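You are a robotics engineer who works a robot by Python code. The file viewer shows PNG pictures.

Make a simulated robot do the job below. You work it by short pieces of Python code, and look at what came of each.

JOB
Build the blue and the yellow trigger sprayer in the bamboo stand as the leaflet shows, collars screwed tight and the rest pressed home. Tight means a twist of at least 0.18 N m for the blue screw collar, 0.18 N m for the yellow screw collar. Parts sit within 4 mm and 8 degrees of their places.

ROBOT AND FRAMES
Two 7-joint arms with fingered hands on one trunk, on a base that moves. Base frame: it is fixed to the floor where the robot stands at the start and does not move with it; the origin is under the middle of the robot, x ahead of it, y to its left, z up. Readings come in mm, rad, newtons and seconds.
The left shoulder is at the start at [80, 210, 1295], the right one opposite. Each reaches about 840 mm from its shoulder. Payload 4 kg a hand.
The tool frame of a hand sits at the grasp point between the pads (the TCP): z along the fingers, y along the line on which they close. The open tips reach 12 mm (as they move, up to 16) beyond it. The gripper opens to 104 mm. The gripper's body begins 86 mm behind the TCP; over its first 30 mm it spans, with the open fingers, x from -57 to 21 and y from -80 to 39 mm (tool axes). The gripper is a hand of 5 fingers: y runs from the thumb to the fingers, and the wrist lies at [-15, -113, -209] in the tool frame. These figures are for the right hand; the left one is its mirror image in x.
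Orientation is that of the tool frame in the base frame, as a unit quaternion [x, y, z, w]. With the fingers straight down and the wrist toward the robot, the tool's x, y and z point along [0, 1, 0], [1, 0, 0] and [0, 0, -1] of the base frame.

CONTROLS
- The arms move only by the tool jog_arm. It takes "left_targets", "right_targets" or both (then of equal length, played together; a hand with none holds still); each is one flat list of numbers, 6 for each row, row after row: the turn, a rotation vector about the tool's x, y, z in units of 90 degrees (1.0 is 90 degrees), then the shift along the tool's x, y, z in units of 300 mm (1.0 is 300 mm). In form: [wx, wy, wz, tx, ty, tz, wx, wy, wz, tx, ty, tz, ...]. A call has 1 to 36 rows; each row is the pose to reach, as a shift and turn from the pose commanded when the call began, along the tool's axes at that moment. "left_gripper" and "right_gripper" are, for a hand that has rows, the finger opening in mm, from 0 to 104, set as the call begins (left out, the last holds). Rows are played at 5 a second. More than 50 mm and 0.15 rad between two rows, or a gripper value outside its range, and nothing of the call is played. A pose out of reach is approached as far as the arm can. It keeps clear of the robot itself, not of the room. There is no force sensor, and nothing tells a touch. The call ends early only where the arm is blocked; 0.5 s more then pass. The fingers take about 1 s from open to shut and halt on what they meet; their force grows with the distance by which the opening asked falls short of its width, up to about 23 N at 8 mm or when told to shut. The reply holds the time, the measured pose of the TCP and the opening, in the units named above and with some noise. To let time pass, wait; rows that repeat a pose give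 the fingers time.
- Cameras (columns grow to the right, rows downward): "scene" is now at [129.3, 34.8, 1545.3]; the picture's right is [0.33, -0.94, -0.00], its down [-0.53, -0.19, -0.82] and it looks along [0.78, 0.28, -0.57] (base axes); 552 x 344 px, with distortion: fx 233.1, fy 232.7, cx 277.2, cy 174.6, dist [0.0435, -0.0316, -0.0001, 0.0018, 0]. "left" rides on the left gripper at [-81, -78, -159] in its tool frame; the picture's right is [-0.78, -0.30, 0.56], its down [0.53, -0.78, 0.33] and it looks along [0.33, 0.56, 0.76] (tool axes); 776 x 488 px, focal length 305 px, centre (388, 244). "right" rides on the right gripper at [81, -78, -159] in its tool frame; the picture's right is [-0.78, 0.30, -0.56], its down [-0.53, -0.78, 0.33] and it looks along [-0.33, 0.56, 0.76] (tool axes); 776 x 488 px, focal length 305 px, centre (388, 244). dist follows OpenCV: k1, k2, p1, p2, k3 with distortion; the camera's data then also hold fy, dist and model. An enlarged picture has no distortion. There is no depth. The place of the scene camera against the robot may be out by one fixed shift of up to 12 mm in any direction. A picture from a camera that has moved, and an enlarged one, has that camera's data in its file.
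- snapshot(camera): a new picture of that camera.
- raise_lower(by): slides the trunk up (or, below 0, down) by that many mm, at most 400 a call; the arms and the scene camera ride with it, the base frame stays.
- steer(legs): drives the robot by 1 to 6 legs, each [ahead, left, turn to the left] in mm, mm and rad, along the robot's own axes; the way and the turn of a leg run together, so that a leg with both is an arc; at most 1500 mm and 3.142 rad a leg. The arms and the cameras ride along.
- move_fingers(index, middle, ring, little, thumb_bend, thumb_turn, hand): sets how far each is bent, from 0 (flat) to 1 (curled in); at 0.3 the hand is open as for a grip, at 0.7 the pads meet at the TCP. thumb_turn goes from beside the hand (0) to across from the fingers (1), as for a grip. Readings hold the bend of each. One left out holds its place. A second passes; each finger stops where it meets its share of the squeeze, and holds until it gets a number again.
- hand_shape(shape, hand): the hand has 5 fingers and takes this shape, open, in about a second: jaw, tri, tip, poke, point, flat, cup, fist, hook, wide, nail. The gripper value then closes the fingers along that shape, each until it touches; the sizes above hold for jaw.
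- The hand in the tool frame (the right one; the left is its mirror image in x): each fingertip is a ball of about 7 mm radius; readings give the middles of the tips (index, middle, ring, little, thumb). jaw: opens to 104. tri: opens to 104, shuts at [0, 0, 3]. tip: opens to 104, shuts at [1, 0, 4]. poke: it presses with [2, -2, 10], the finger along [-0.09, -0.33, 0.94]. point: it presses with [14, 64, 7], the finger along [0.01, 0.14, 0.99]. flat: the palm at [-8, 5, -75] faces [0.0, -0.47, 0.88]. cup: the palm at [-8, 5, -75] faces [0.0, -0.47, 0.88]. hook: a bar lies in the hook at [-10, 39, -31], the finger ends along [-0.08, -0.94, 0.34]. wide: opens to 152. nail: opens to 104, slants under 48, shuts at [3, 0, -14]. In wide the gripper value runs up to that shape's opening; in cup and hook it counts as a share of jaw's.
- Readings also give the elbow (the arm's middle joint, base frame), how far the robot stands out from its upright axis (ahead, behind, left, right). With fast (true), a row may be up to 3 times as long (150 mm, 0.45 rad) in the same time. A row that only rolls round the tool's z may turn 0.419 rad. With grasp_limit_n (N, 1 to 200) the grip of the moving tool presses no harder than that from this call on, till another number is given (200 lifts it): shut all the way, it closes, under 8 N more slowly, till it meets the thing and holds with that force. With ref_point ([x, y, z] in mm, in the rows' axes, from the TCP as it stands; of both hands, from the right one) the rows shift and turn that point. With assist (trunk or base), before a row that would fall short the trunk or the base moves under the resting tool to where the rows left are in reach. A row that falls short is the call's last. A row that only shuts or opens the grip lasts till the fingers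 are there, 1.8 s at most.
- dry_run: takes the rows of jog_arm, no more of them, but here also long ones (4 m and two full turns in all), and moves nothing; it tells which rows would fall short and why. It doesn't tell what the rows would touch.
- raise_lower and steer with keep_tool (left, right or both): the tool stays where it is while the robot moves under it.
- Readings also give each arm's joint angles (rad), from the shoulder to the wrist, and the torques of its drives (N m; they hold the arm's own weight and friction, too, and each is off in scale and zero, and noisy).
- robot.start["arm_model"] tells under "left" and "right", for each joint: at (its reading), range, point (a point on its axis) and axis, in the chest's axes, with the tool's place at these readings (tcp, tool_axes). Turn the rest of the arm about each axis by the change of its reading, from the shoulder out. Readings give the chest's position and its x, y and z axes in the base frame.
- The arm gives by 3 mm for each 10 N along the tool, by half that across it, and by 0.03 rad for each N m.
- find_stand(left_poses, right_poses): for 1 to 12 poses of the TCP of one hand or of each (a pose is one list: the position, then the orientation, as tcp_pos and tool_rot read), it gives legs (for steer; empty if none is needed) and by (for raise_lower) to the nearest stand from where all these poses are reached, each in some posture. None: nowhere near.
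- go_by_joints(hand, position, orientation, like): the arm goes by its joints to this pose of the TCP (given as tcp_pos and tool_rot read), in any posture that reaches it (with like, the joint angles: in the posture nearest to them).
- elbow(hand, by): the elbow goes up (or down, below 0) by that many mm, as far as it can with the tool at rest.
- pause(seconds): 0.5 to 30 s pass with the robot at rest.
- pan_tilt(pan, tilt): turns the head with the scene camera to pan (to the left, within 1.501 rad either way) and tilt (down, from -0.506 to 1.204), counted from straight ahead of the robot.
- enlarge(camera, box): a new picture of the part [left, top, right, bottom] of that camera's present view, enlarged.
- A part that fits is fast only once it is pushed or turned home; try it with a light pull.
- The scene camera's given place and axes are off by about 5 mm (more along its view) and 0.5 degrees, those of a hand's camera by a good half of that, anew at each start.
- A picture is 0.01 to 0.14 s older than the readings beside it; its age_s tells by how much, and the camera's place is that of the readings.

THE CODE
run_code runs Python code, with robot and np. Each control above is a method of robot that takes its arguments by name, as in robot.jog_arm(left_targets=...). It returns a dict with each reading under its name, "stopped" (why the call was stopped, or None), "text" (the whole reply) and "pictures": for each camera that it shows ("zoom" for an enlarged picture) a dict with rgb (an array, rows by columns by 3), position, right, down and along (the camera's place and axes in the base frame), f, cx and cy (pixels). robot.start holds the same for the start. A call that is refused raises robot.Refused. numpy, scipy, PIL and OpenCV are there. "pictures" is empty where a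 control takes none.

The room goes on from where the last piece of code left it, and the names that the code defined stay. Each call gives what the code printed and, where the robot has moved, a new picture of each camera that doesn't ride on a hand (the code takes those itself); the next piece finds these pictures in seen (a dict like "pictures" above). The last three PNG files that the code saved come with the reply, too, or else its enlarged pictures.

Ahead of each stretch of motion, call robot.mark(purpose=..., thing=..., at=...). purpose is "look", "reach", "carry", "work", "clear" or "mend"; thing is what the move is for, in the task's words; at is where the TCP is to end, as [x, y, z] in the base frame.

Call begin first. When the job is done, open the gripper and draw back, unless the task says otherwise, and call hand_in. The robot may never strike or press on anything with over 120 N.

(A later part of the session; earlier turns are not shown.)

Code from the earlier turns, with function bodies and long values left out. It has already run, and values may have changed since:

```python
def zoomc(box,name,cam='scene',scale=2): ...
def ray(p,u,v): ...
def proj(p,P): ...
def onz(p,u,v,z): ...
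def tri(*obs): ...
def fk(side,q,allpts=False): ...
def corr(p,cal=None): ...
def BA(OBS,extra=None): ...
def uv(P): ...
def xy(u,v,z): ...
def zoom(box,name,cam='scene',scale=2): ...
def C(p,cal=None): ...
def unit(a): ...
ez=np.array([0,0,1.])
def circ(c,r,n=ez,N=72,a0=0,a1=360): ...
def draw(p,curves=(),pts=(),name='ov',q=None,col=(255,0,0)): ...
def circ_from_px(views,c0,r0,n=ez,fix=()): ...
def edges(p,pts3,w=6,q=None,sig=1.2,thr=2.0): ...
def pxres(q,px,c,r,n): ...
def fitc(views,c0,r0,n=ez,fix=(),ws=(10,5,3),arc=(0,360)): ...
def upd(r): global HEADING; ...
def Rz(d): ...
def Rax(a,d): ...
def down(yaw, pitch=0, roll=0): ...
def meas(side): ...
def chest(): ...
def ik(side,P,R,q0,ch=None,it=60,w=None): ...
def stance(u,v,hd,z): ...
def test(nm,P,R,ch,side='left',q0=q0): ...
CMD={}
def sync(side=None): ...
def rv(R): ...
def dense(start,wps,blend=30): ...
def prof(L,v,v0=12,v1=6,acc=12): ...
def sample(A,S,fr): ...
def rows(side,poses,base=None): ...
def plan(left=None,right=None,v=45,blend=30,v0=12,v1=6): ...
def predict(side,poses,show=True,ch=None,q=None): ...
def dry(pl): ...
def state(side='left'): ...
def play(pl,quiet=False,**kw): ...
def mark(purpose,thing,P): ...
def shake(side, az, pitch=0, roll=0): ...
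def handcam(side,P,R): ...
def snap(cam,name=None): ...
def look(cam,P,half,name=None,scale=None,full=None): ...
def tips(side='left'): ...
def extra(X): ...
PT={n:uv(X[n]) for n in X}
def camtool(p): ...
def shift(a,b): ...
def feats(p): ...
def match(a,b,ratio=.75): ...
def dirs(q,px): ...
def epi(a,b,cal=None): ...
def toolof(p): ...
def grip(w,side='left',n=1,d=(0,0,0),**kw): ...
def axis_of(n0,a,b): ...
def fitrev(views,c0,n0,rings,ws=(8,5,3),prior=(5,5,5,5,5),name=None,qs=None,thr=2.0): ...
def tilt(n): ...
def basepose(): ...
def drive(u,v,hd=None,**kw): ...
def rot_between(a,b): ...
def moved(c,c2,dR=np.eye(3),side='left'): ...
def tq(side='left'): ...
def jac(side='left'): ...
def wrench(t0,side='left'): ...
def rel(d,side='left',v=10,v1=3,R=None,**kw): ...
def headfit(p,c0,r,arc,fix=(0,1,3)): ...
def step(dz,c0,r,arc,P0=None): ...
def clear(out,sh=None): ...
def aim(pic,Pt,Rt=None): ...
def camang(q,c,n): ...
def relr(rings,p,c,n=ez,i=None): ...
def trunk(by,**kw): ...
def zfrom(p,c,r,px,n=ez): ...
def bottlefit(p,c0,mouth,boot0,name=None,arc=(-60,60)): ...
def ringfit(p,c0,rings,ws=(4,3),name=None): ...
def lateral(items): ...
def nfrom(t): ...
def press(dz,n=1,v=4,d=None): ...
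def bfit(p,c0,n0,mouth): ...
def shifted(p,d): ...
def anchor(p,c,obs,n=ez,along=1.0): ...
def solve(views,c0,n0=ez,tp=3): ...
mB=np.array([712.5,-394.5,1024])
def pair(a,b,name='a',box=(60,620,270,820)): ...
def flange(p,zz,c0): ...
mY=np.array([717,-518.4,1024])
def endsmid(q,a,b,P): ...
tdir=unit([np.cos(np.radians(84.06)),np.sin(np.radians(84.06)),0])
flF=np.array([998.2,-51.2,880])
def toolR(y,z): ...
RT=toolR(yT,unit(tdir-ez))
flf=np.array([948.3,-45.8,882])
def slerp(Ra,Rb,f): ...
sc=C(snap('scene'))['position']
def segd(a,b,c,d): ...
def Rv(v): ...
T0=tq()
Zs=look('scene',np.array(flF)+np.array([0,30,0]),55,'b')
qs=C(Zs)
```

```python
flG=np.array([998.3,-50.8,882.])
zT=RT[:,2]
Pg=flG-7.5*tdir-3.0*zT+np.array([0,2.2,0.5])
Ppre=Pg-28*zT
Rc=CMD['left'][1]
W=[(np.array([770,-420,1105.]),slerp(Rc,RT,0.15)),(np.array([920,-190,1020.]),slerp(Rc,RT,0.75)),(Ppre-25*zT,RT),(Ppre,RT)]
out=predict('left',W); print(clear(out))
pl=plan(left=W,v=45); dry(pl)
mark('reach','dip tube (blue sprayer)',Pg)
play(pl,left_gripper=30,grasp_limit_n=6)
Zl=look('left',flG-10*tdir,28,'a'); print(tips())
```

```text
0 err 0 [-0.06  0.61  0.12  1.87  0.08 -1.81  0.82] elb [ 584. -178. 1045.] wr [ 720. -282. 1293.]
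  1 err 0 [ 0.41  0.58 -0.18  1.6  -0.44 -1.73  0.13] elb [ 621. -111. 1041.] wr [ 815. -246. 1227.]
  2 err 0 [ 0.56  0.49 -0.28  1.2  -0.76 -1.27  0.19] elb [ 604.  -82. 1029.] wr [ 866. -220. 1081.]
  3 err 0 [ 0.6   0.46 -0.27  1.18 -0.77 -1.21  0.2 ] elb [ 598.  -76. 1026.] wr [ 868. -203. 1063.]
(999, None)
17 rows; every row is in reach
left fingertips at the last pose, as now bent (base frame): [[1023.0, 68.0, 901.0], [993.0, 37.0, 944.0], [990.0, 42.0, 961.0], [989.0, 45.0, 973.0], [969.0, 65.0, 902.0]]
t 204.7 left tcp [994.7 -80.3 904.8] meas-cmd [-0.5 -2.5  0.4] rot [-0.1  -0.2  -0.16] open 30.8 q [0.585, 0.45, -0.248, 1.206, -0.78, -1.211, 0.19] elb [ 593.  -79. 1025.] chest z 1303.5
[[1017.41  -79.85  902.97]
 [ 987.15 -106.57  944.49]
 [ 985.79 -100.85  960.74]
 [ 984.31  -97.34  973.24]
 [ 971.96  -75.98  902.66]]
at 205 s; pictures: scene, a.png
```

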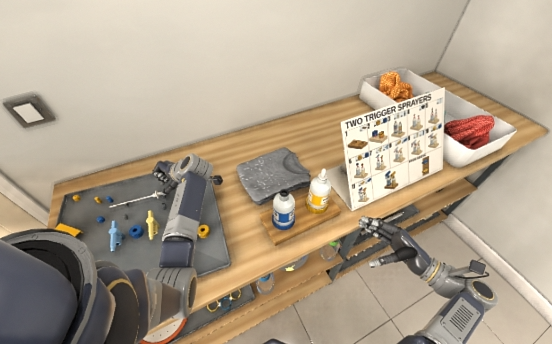

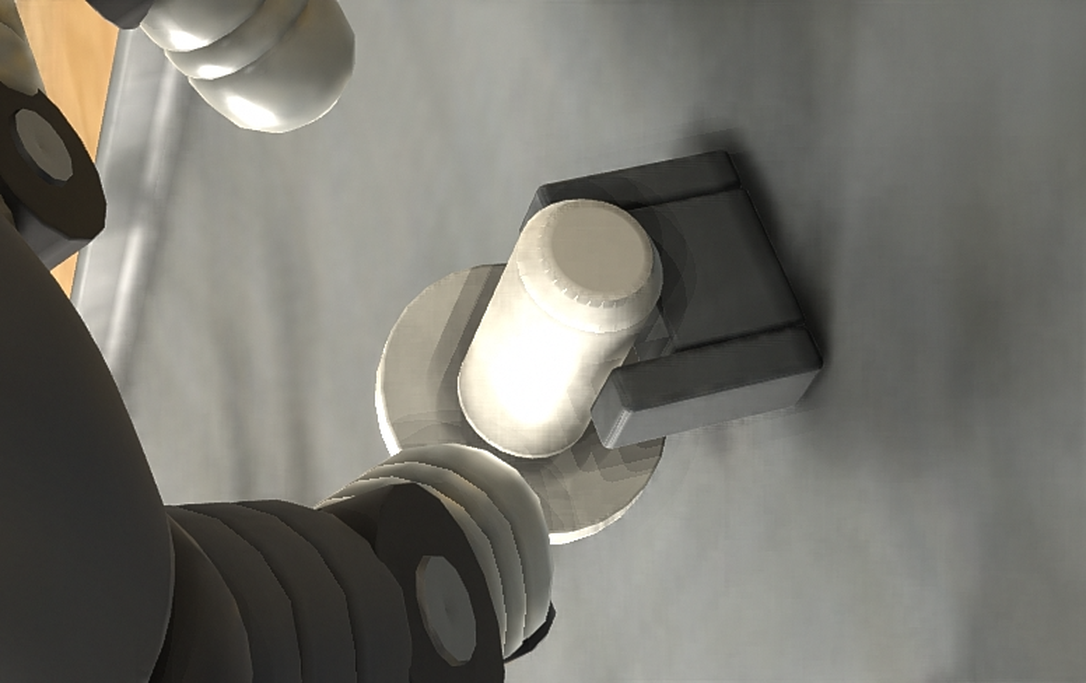

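```python
ql=C(Zl); print(toolof(Zl)[0])
cs=[circ(flG,12.6,tdir),circ(flG,5.8,tdir),circ(flG-22*tdir,5.8,tdir),circ(flG-24.5*tdir,4.3,tdir)]
tp=tips()
for k in (0,4): cs.append(circ(tp[k],7,unit(tp[k]-ql['position'])))
draw(Zl,cs,name='a',q=ql)
print(proj(ql,flG),proj(ql,flG-24.5*tdir),np.linalg.norm(flG-ql['position']),ql['f'])
```

```text
[994.22 -80.   905.32]
[519.35 393.15] [587.69 256.26] 228.10048627177434 2550.1
at 205 s; pictures: a.png
```

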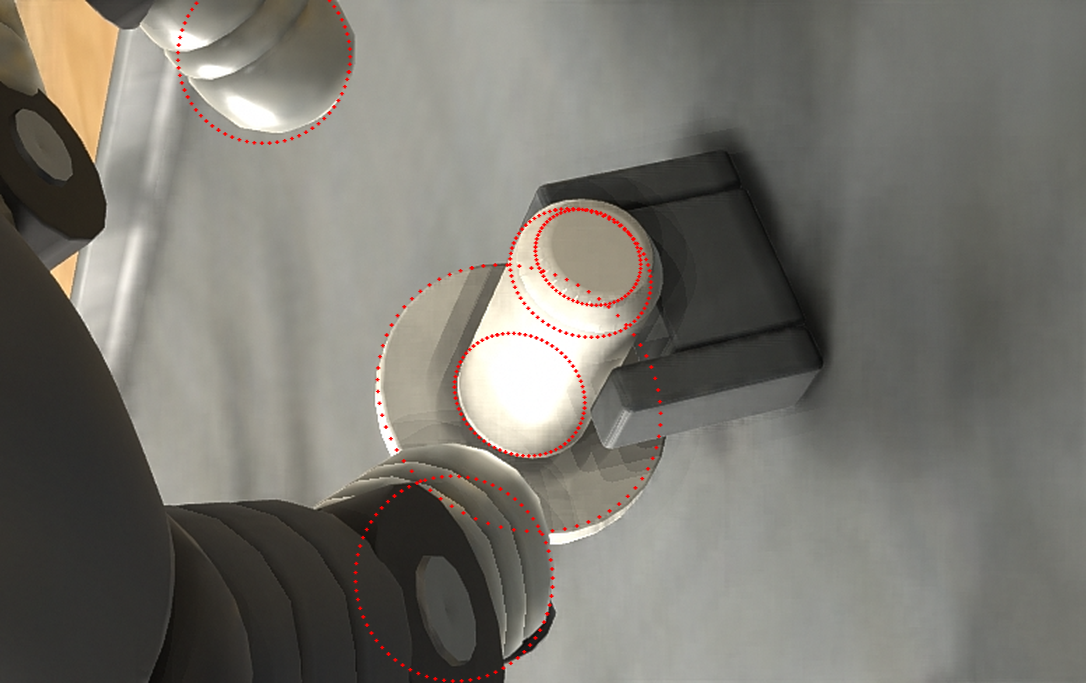

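```python
rel((3.0,19.5,-20.8),v=10,v1=4)
tp=tips(); print((tp[0]+tp[4])/2, flG-7.5*tdir)
Zl=look('left',flG-10*tdir,28,'a')
grip(0,n=3,grasp_limit_n=6)
print(tips()[[0,4]])
Zl2=look('left',flG-10*tdir,28,'b')
```

```text
t 205.9 left tcp [996.7 -62.4 883. ] meas-cmd [-1.5 -4.1 -0.6] rot [-0.11 -0.08 -0.03] open 30.8 q [0.623, 0.429, -0.237, 1.161, -0.792, -1.133, 0.208] elb [ 588.  -71. 1022.] chest z 1303.5
[996.68 -60.02 881.02] [997.52 -58.26 882.  ]
t 207.9 left tcp [997.2 -60.4 883.3] meas-cmd [-1.  -2.  -0.3] rot [-0.1  -0.2  -0.16] open 7.7 q [0.623, 0.431, -0.237, 1.159, -0.792, -1.131, 0.208] elb [ 593.  -70. 1021.] chest z 1303.5
[[1005.07  -58.67  878.8 ]
 [ 980.05  -56.49  881.33]]
at 208 s; pictures: scene, a.png, b.png
```

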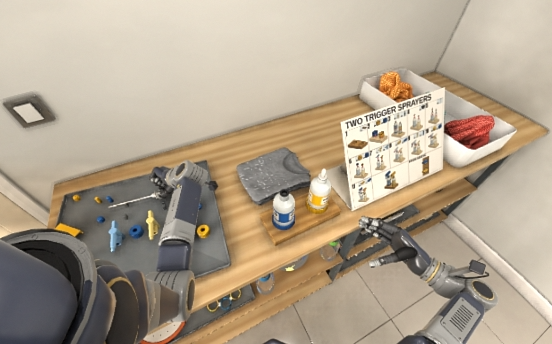

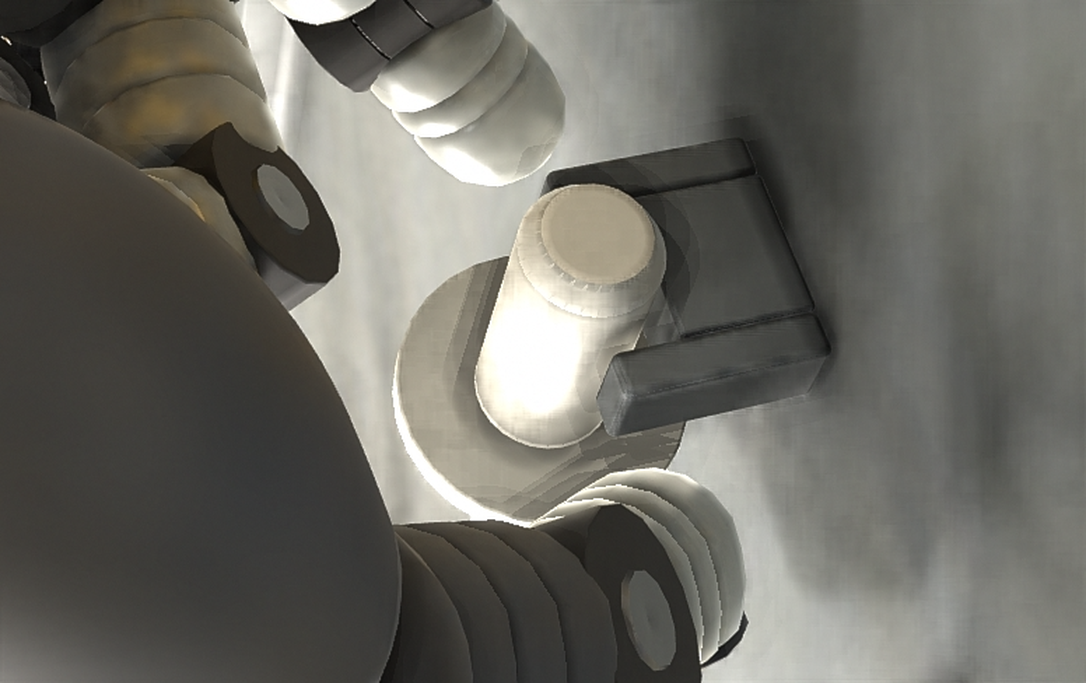

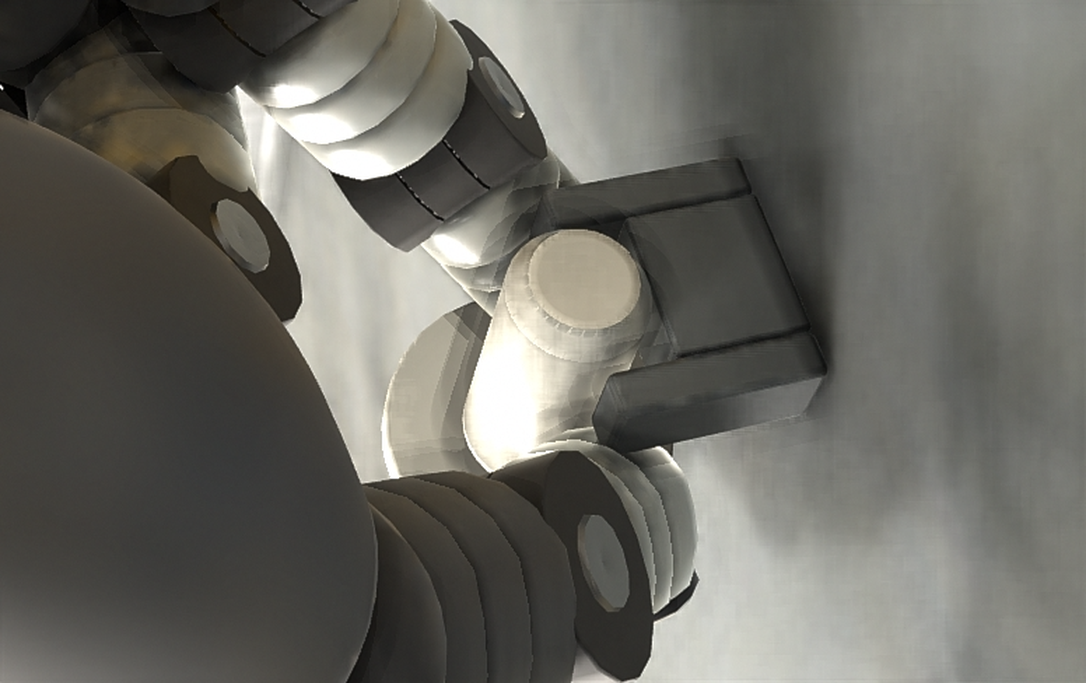

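```python
mark('carry','dip tube (blue sprayer)',np.array([mB[0],mB[1],1200]))
rel((-2,0,30),v=12,v1=8)
print(tips()[[0,4]])
Zl=look('left',meas('left')[0],28,'c')
Zr=look('right',np.array([1000,20,910.]),110,'a')
Zs=look('scene',np.array([1000,20,910.]),60,'b')
```

```text
t 209.1 left tcp [995.6 -62.1 913.7] meas-cmd [-0.7 -3.7  0.1] rot [-0.1  -0.2  -0.16] open 8.9 q [0.62, 0.44, -0.229, 1.246, -0.763, -1.196, 0.129] elb [ 593.  -74. 1023.] chest z 1303.5
[[1003.58  -61.58  909.84]
 [ 980.03  -58.84  912.37]]
at 209 s; pictures: scene, c.png, a.png, b.png
```

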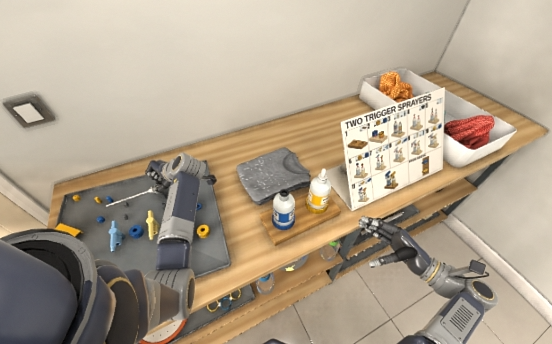

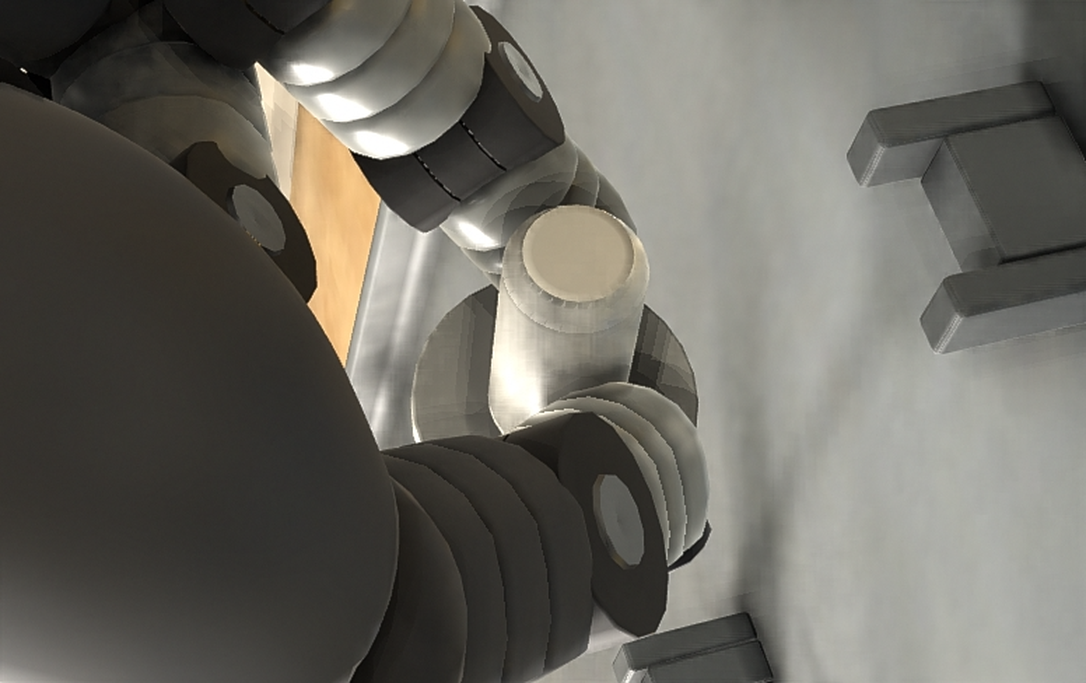

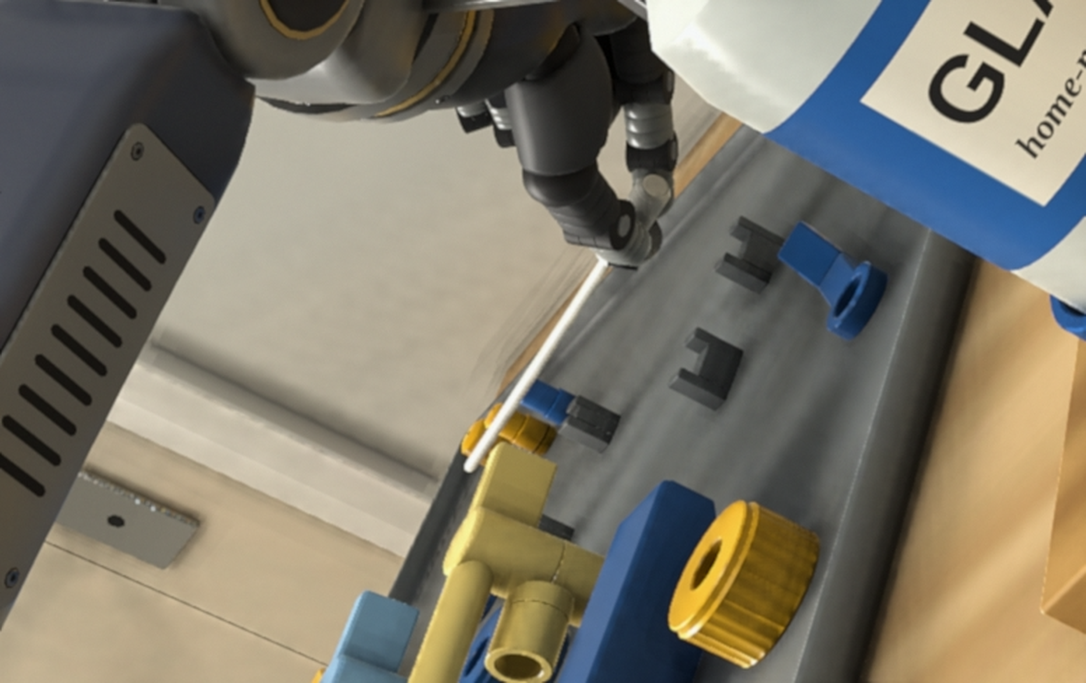

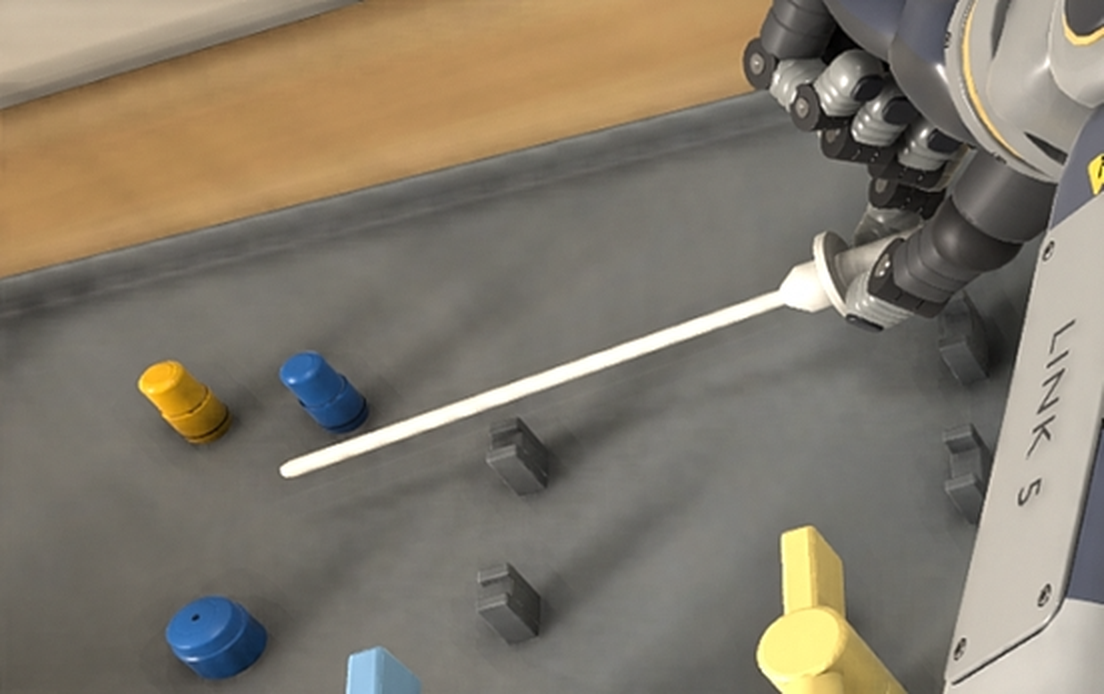

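```python
qr,qs,ql=C(Zr),C(Zs),C(Zl)
t_=tri((qr,469,467),(qs,284,471)); k_=tri((qr,603,263),(qs,783,297)); e_=tri((qr,656,187),(ql,578,254))
print(t_,k_,e_)
pm,Rm=meas('left')
d_=unit(t_[0]-k_[0]); print(d_,np.linalg.norm(t_[0]-k_[0]), unit(t_[0]-e_[0]),np.linalg.norm(t_[0]-e_[0]))
```

```text
(array([999.06,  90.86, 900.69]), [1.0, 1.0]) (array([987.98, -37.97, 913.55]), [0.4, 0.4]) (array([995.44, -73.08, 913.55]), [1.6, 1.6])
[ 0.09  0.99 -0.1 ] 129.94393440043282 [ 0.02  1.   -0.08] 164.48898039592277
at 209 s; pictures: none, as the robot has not moved
```

```python
d_=unit(np.array([0.04,0.995,-0.09]))
tipT=Rm.T@(t_[0]-pm); print(tipT,np.linalg.norm(tipT))
Rc=CMD['left'][1]
RV2=Rz(-3)@rot_between(d_,-ez)@Rc
mB2=np.array([mB[0]-3.3,mB[1],1027.8])
Pend=mB2+np.array([0,0,16])-RV2@tipT+np.array([0.5,2,2])
W=[(np.array([985,-65,990.]),slerp(Rc,RV2,0.2)),(np.array([950,-105,1090.]),slerp(Rc,RV2,0.6)),(np.array([840,-250,1200.]),RV2),(Pend,RV2)]
for p,r in W: print(p, p+r@tipT)
out=predict('left',W); print(clear(out))
qq,e,el,wr=out[-1]
print(segd(sc,mB2,el,wr),segd(sc,mB2,wr,Pend))
pl=plan(left=W,v=38); dry(pl)
```

```text
[ 98.77 -12.84 116.83] 153.521275717721
[985. -65. 990.] [988.58  77.57 933.18]
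[ 950. -105. 1090.] [951.87 -18.36 963.28]
[ 840. -250. 1200.] [ 836.97 -248.66 1046.51]
[ 712.73 -393.84 1199.29] [ 709.7 -392.5 1045.8]
  0 err 0 [ 0.66  0.5  -0.11  1.53 -0.42 -1.38 -0.1 ] elb [ 608.  -72. 1031.] wr [ 861. -137. 1180.]
  1 err 0 [ 0.69  0.66  0.14  1.76  0.1  -1.75 -0.07] elb [ 650.  -77. 1055.] wr [ 833.  -55. 1292.]
  2 err 0 [ 0.46  0.67  0.21  2.13  0.44 -1.95  0.57] elb [ 645. -117. 1057.] wr [ 732.  -93. 1344.]
  3 err 0 [-0.02  0.63 -0.18  2.26 -0.09 -1.94  1.05] elb [ 597. -172. 1050.] wr [ 605. -237. 1343.]
(999, None)
98.97599304515968 90.90852876212445
21 rows; every row is in reach
left fingertips at the last pose, as now bent (base frame): [[769.0, -294.0, 1196.0], [754.0, -249.0, 1233.0], [751.0, -232.0, 1228.0], [750.0, -221.0, 1225.0], [746.0, -292.0, 1195.0]]
at 209 s; pictures: scene
```

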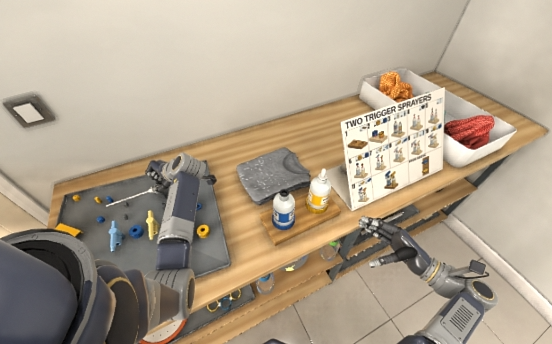

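```python
W[-1]=(Pend+np.array([0,0,4]),RV2)
pl=plan(left=W,v=38)
play(pl)
Zr=look('right',np.array([mB[0],mB[1],1100.]),110,'a')
Zs=look('scene',np.array([mB[0],mB[1],1080.]),80,'b')
```

```text
t 214.4 left tcp [ 712.8 -398.4 1201.2] meas-cmd [ 0.  -4.5 -2.1] rot [ 0.14 -0.31 -0.13] open 5.6 q [-0.113, 0.637, -0.098, 2.264, -0.145, -1.948, 1.0] elb [ 583. -186. 1049.] chest z 1303.6
at 214 s; pictures: scene, a.png, b.png
```

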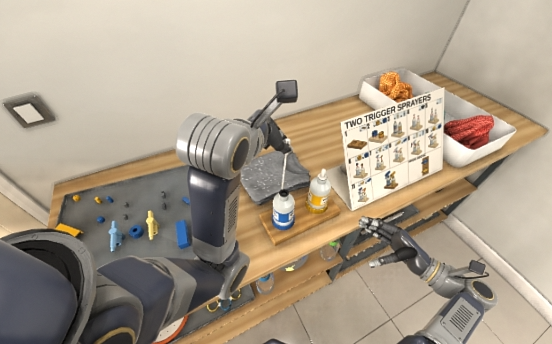

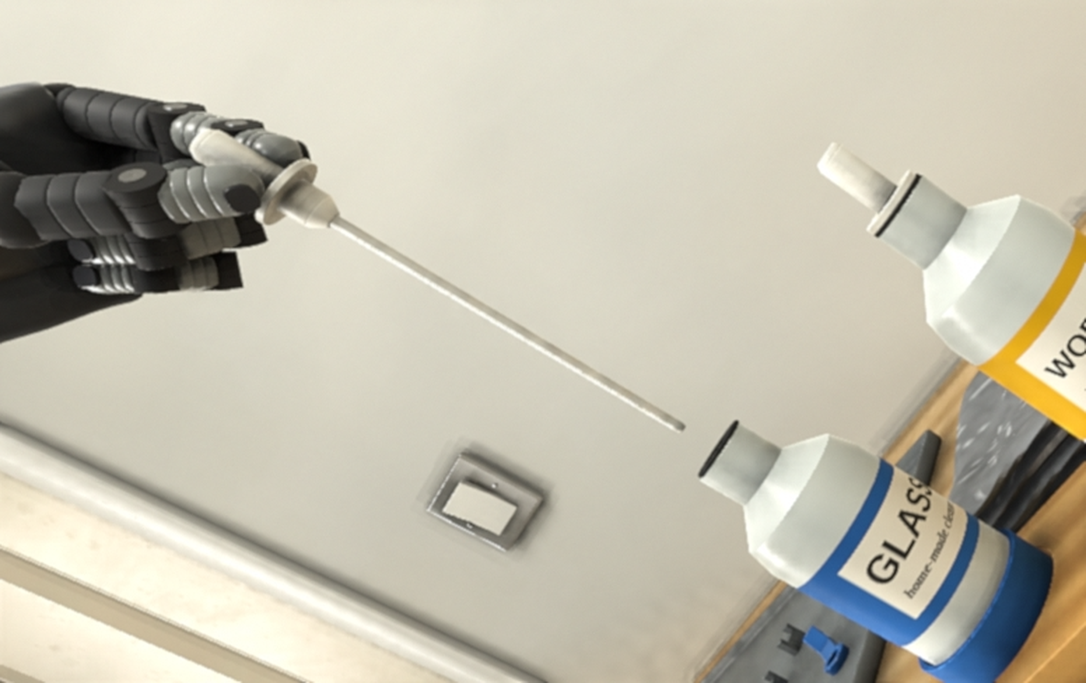

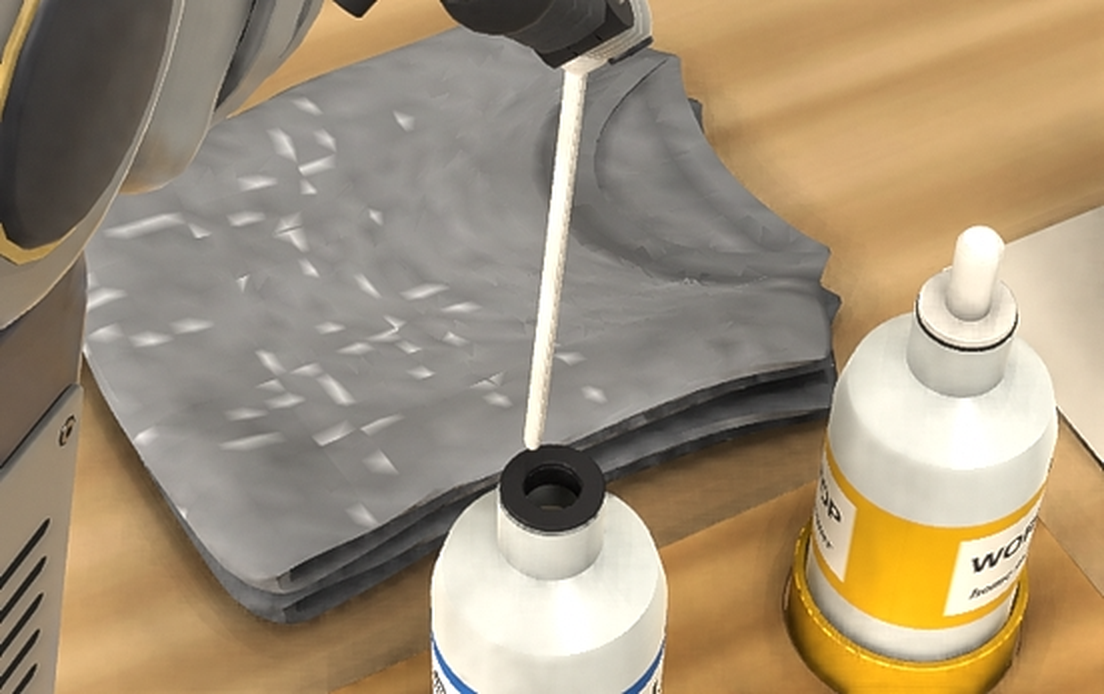

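```python
qr,qs=C(Zr),C(Zs)
m_=tri((qr,718,448),(qs,552,485)); t_=tri((qr,683,429),(qs,534,445)); k_=tri((qr,334,222),(qs,576,68))
print(m_,t_,k_)
d_=unit(t_[0]-k_[0]); print(d_,np.linalg.norm(t_[0]-k_[0]),np.degrees(np.arccos(-d_[2])))
print(t_[0]-m_[0],k_[0]-m_[0])
```

```text
(array([ 710.16, -394.76, 1028.51]), [0.2, 0.2]) (array([ 713.62, -391.42, 1042.91]), [0.4, 0.4]) (array([ 707.7 , -396.38, 1172.82]), [0.3, 0.3])
[ 0.05  0.04 -1.  ] 130.14155750864816 3.400780345240634
[ 3.46  3.34 14.4 ] [ -2.46  -1.62 144.31]
at 214 s; pictures: none, as the robot has not moved
```

```python
dR=rot_between(d_,-ez)
P,R=moved(t_[0],m_[0]+np.array([0,0,8.]),dR)
play(plan(left=[(P,R)],v=8))
Zr=look('right',np.array([mB[0],mB[1],1040.]),30,'a')
Zs=look('scene',np.array([mB[0],mB[1],1040.]),30,'b')
```

```text
t 215.5 left tcp [ 716.4 -394.2 1196.3] meas-cmd [-0.2 -3.2 -0.4] rot [ 0.26 -0.15  0.01] open 5.6 q [-0.099, 0.604, -0.044, 2.269, -0.075, -1.922, 1.018] elb [ 580. -180. 1043.] chest z 1303.6
at 215 s; pictures: scene, a.png, b.png
```

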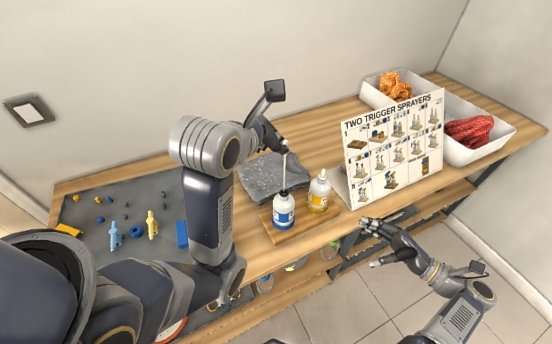

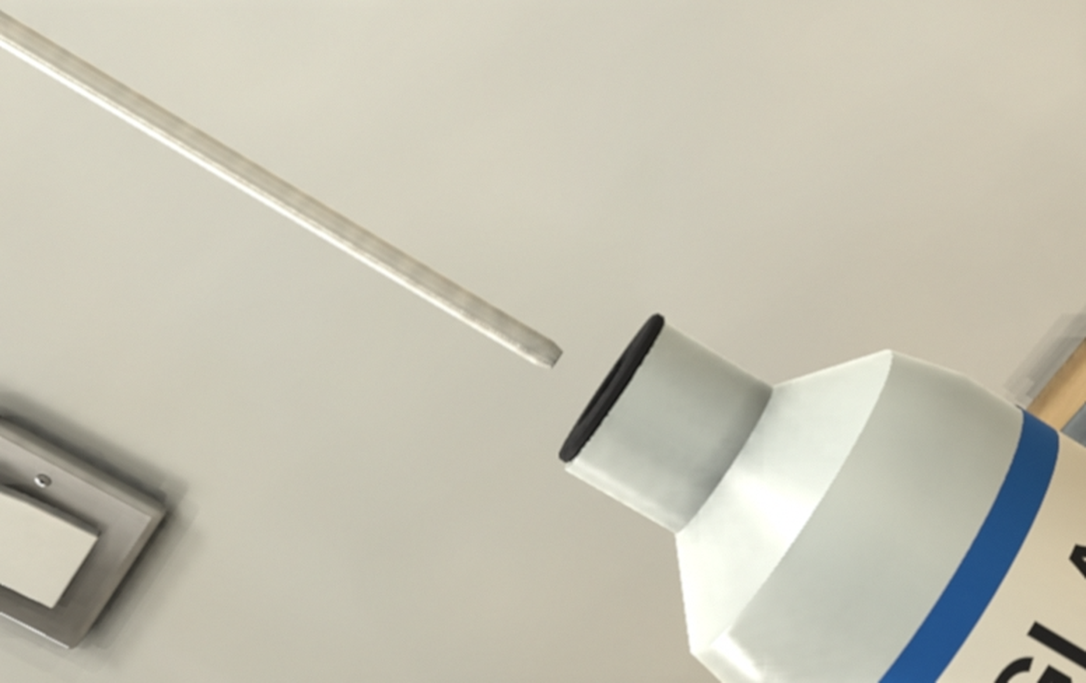

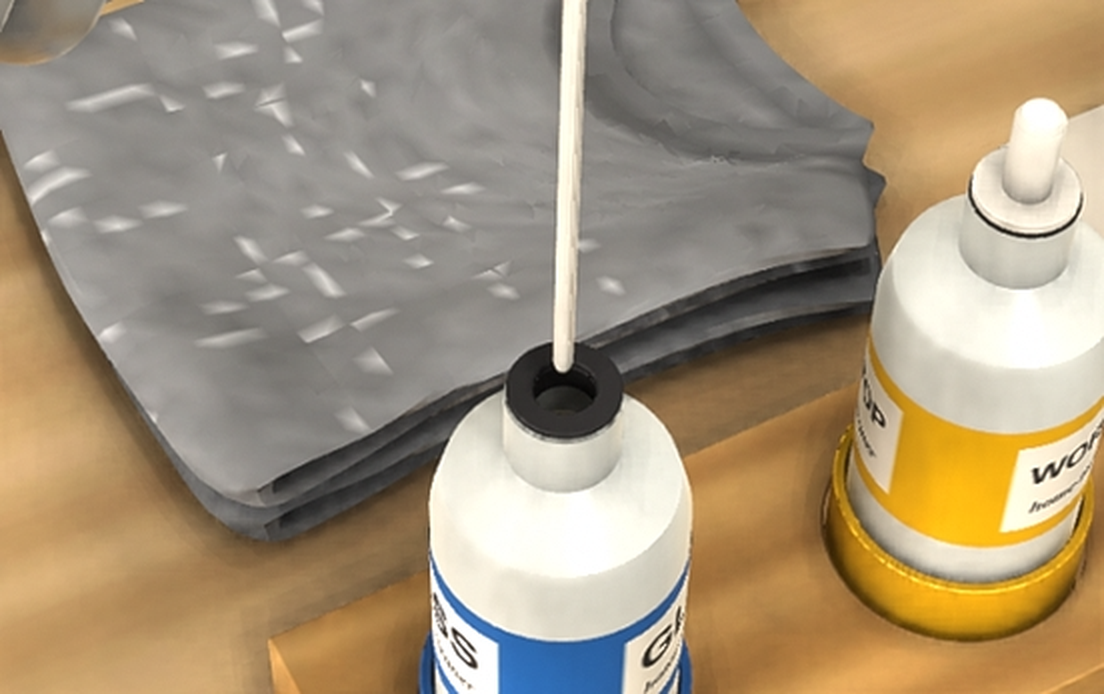

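```python
qr,qs=C(Zr),C(Zs)
m_=tri((qr,610,386),(qs,565,387)); t_=tri((qr,557,360),(qs,564,368))
o=t_[0]-m_[0]; print(m_,o)
assert np.hypot(*o[:2])<3
rel((-o[0]*0.5,-o[1]*0.5,-o[2]-126),v=25,v1=5)
Zr=look('right',np.array([mB[0],mB[1],1035.]),30,'a')
Zs=look('scene',np.array([mB[0],mB[1],1035.]),30,'b')
```

```text
(array([ 709.86, -394.92, 1028.39]), [0.2, 0.2]) [-0.57  0.61  8.36]
t 217.4 left tcp [ 717.3 -393.7 1060.2] meas-cmd [ 0.4 -2.3 -2.2] rot [ 0.29 -0.18 -0.06] open 5.6 q [-0.094, 0.042, -0.042, 2.196, -0.089, -1.288, 1.051] elb [ 480.  -52. 1001.] chest z 1303.6
at 217 s; pictures: scene, a.png, b.png
```

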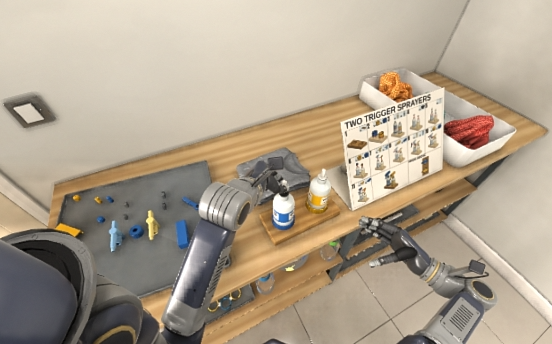

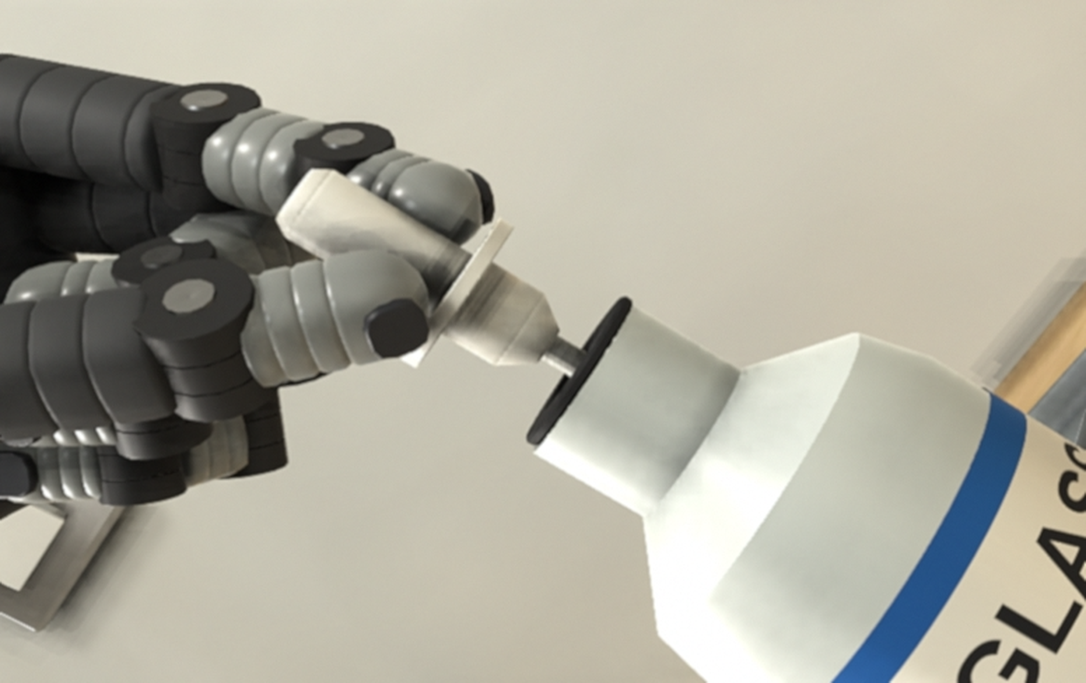

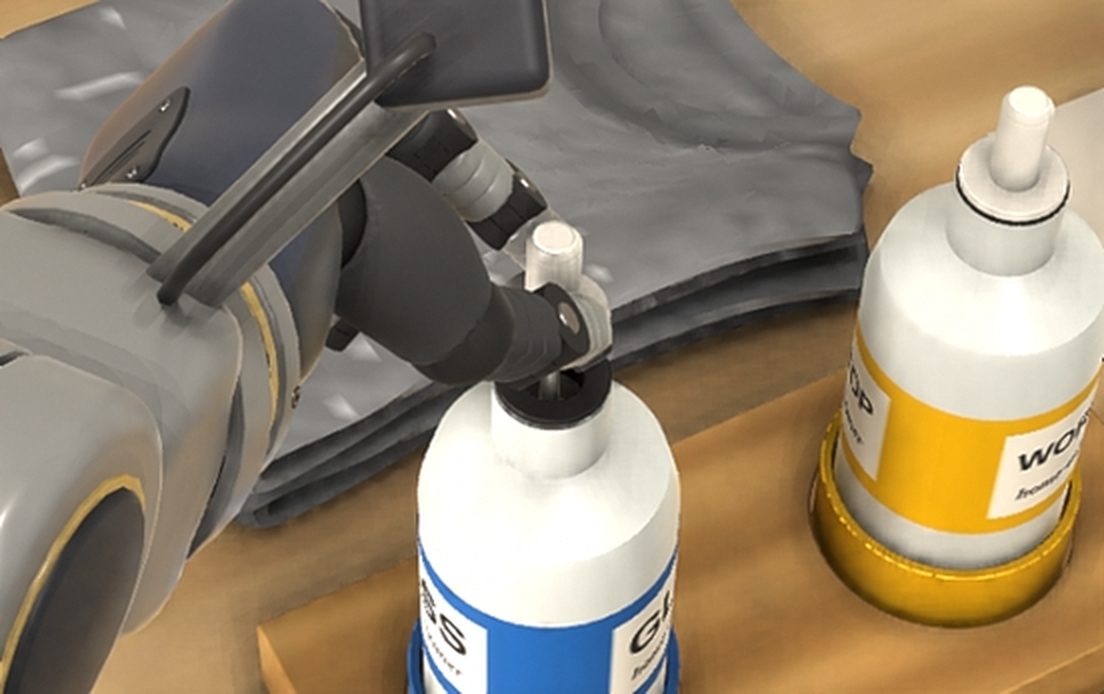

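```python
mark('work','dip tube (blue sprayer)',CMD['left'][0]+np.array([-0.8,0,-28]))
T0=tq()
rel((-0.8,0,-22),v=8,v1=3,quiet=True)
press(-6,n=1)
Zr=look('right',np.array([mB[0],mB[1],1030.]),30,'a')
```

```text
cmd [ 716.  -391.4 1034.4] meas-cmd [-0.3 -2.7  4.7] F [-1.5  0.8 -7.6] open 7.0
at 219 s; pictures: scene, a.png
```

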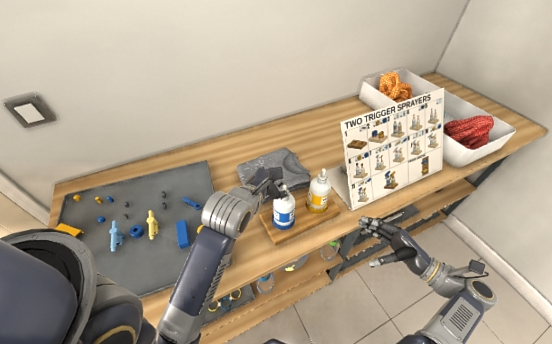

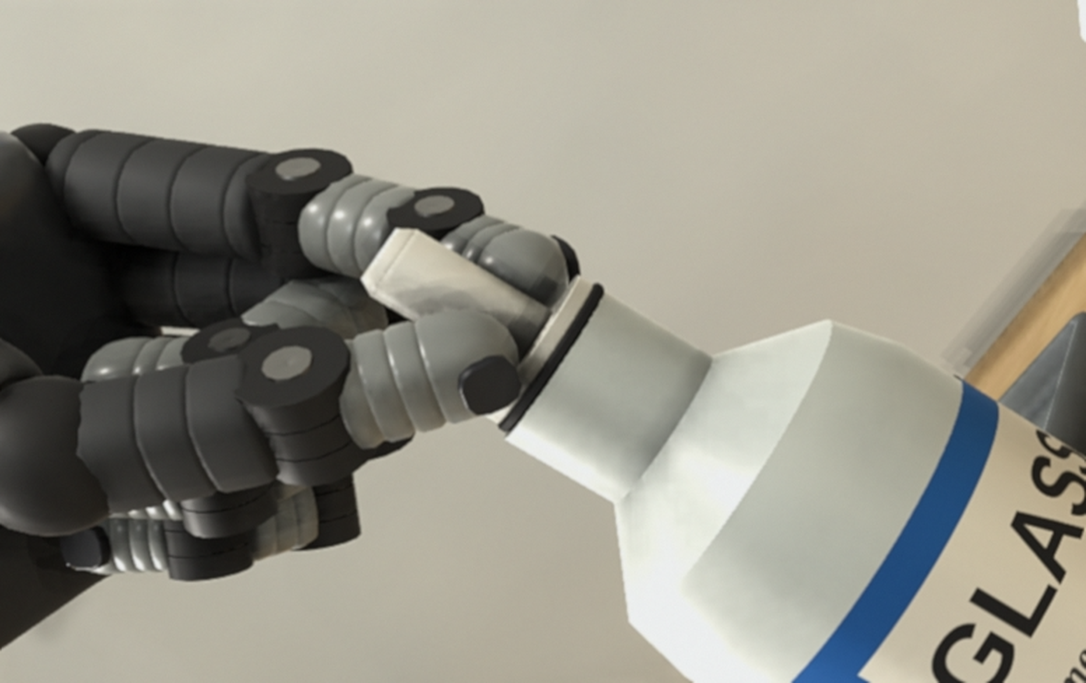

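```python
mark('clear','dip tube (blue sprayer)',CMD['left'][0]+np.array([0,25,65]))
rel((0,0,6),v=6,v1=3,quiet=True)
grip(40,n=3,d=(0,0,2))
rel((0,25,57),v=25,v1=10)
Zr=look('right',np.array([mB[0],-455,1030.]),70,'a')
AMl=robot.start['arm_model']['left']; print(np.round(AMl['range'],2))
print(np.round(robot.start['arm_model']['right']['range'],2))
```

```text
t 220.9 left tcp [ 716.2 -394.3 1041.6] meas-cmd [ 0.1 -2.9 -0.8] rot [ 0.27 -0.06 -0.2 ] open 36.5 q [-0.096, -0.019, -0.044, 2.171, -0.094, -1.203, 1.059] elb [ 466.  -36. 1004.] chest z 1303.2
t 222.5 left tcp [ 715.5 -370.1 1098.3] meas-cmd [-0.6 -3.7 -1.1] rot [ 0.35 -0.08 -0.01] open 42.2 q [-0.056, 0.108, -0.007, 2.313, -0.026, -1.466, 0.984] elb [ 492.  -71. 1001.] chest z 1303.2
[[-1.87  1.87]
 [-1.15  2.16]
 [-2.57  2.57]
 [ 0.03  2.57]
 [-2.86  2.86]
 [-2.01  2.01]
 [-3.    3.  ]]
[[-1.87  1.87]
 [-1.15  2.16]
 [-2.57  2.57]
 [ 0.03  2.57]
 [-2.86  2.86]
 [-2.01  2.01]
 [-3.    3.  ]]
at 222 s; pictures: scene, a.png
```

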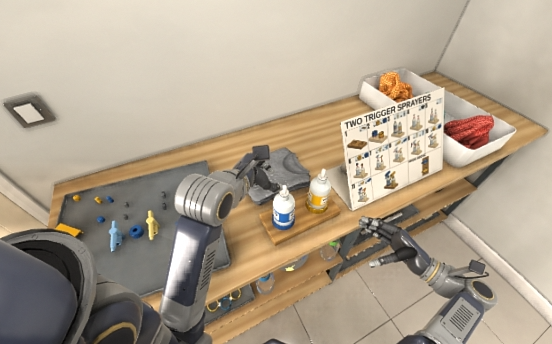

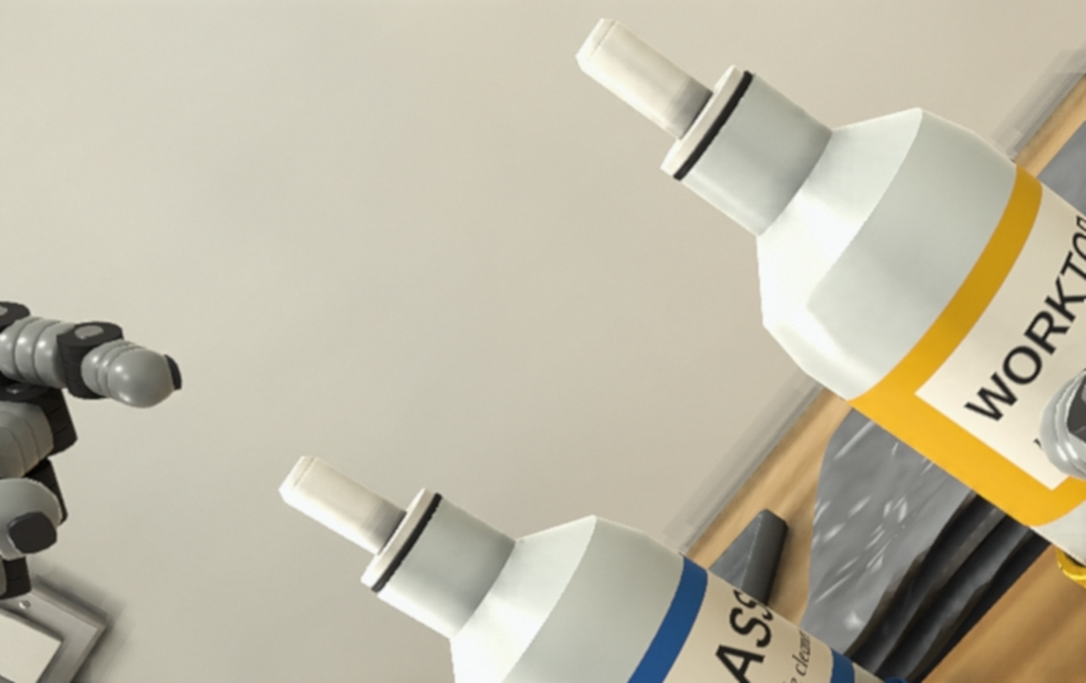

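```python
a=zoom([338,118,400,170],'a','scene',2)
b=zoom([390,100,450,160],'b','scene',2)
c=zoom([345,160,410,210],'c','scene',2)
```

```text
at 222 s; pictures: a.png, b.png, c.png
```

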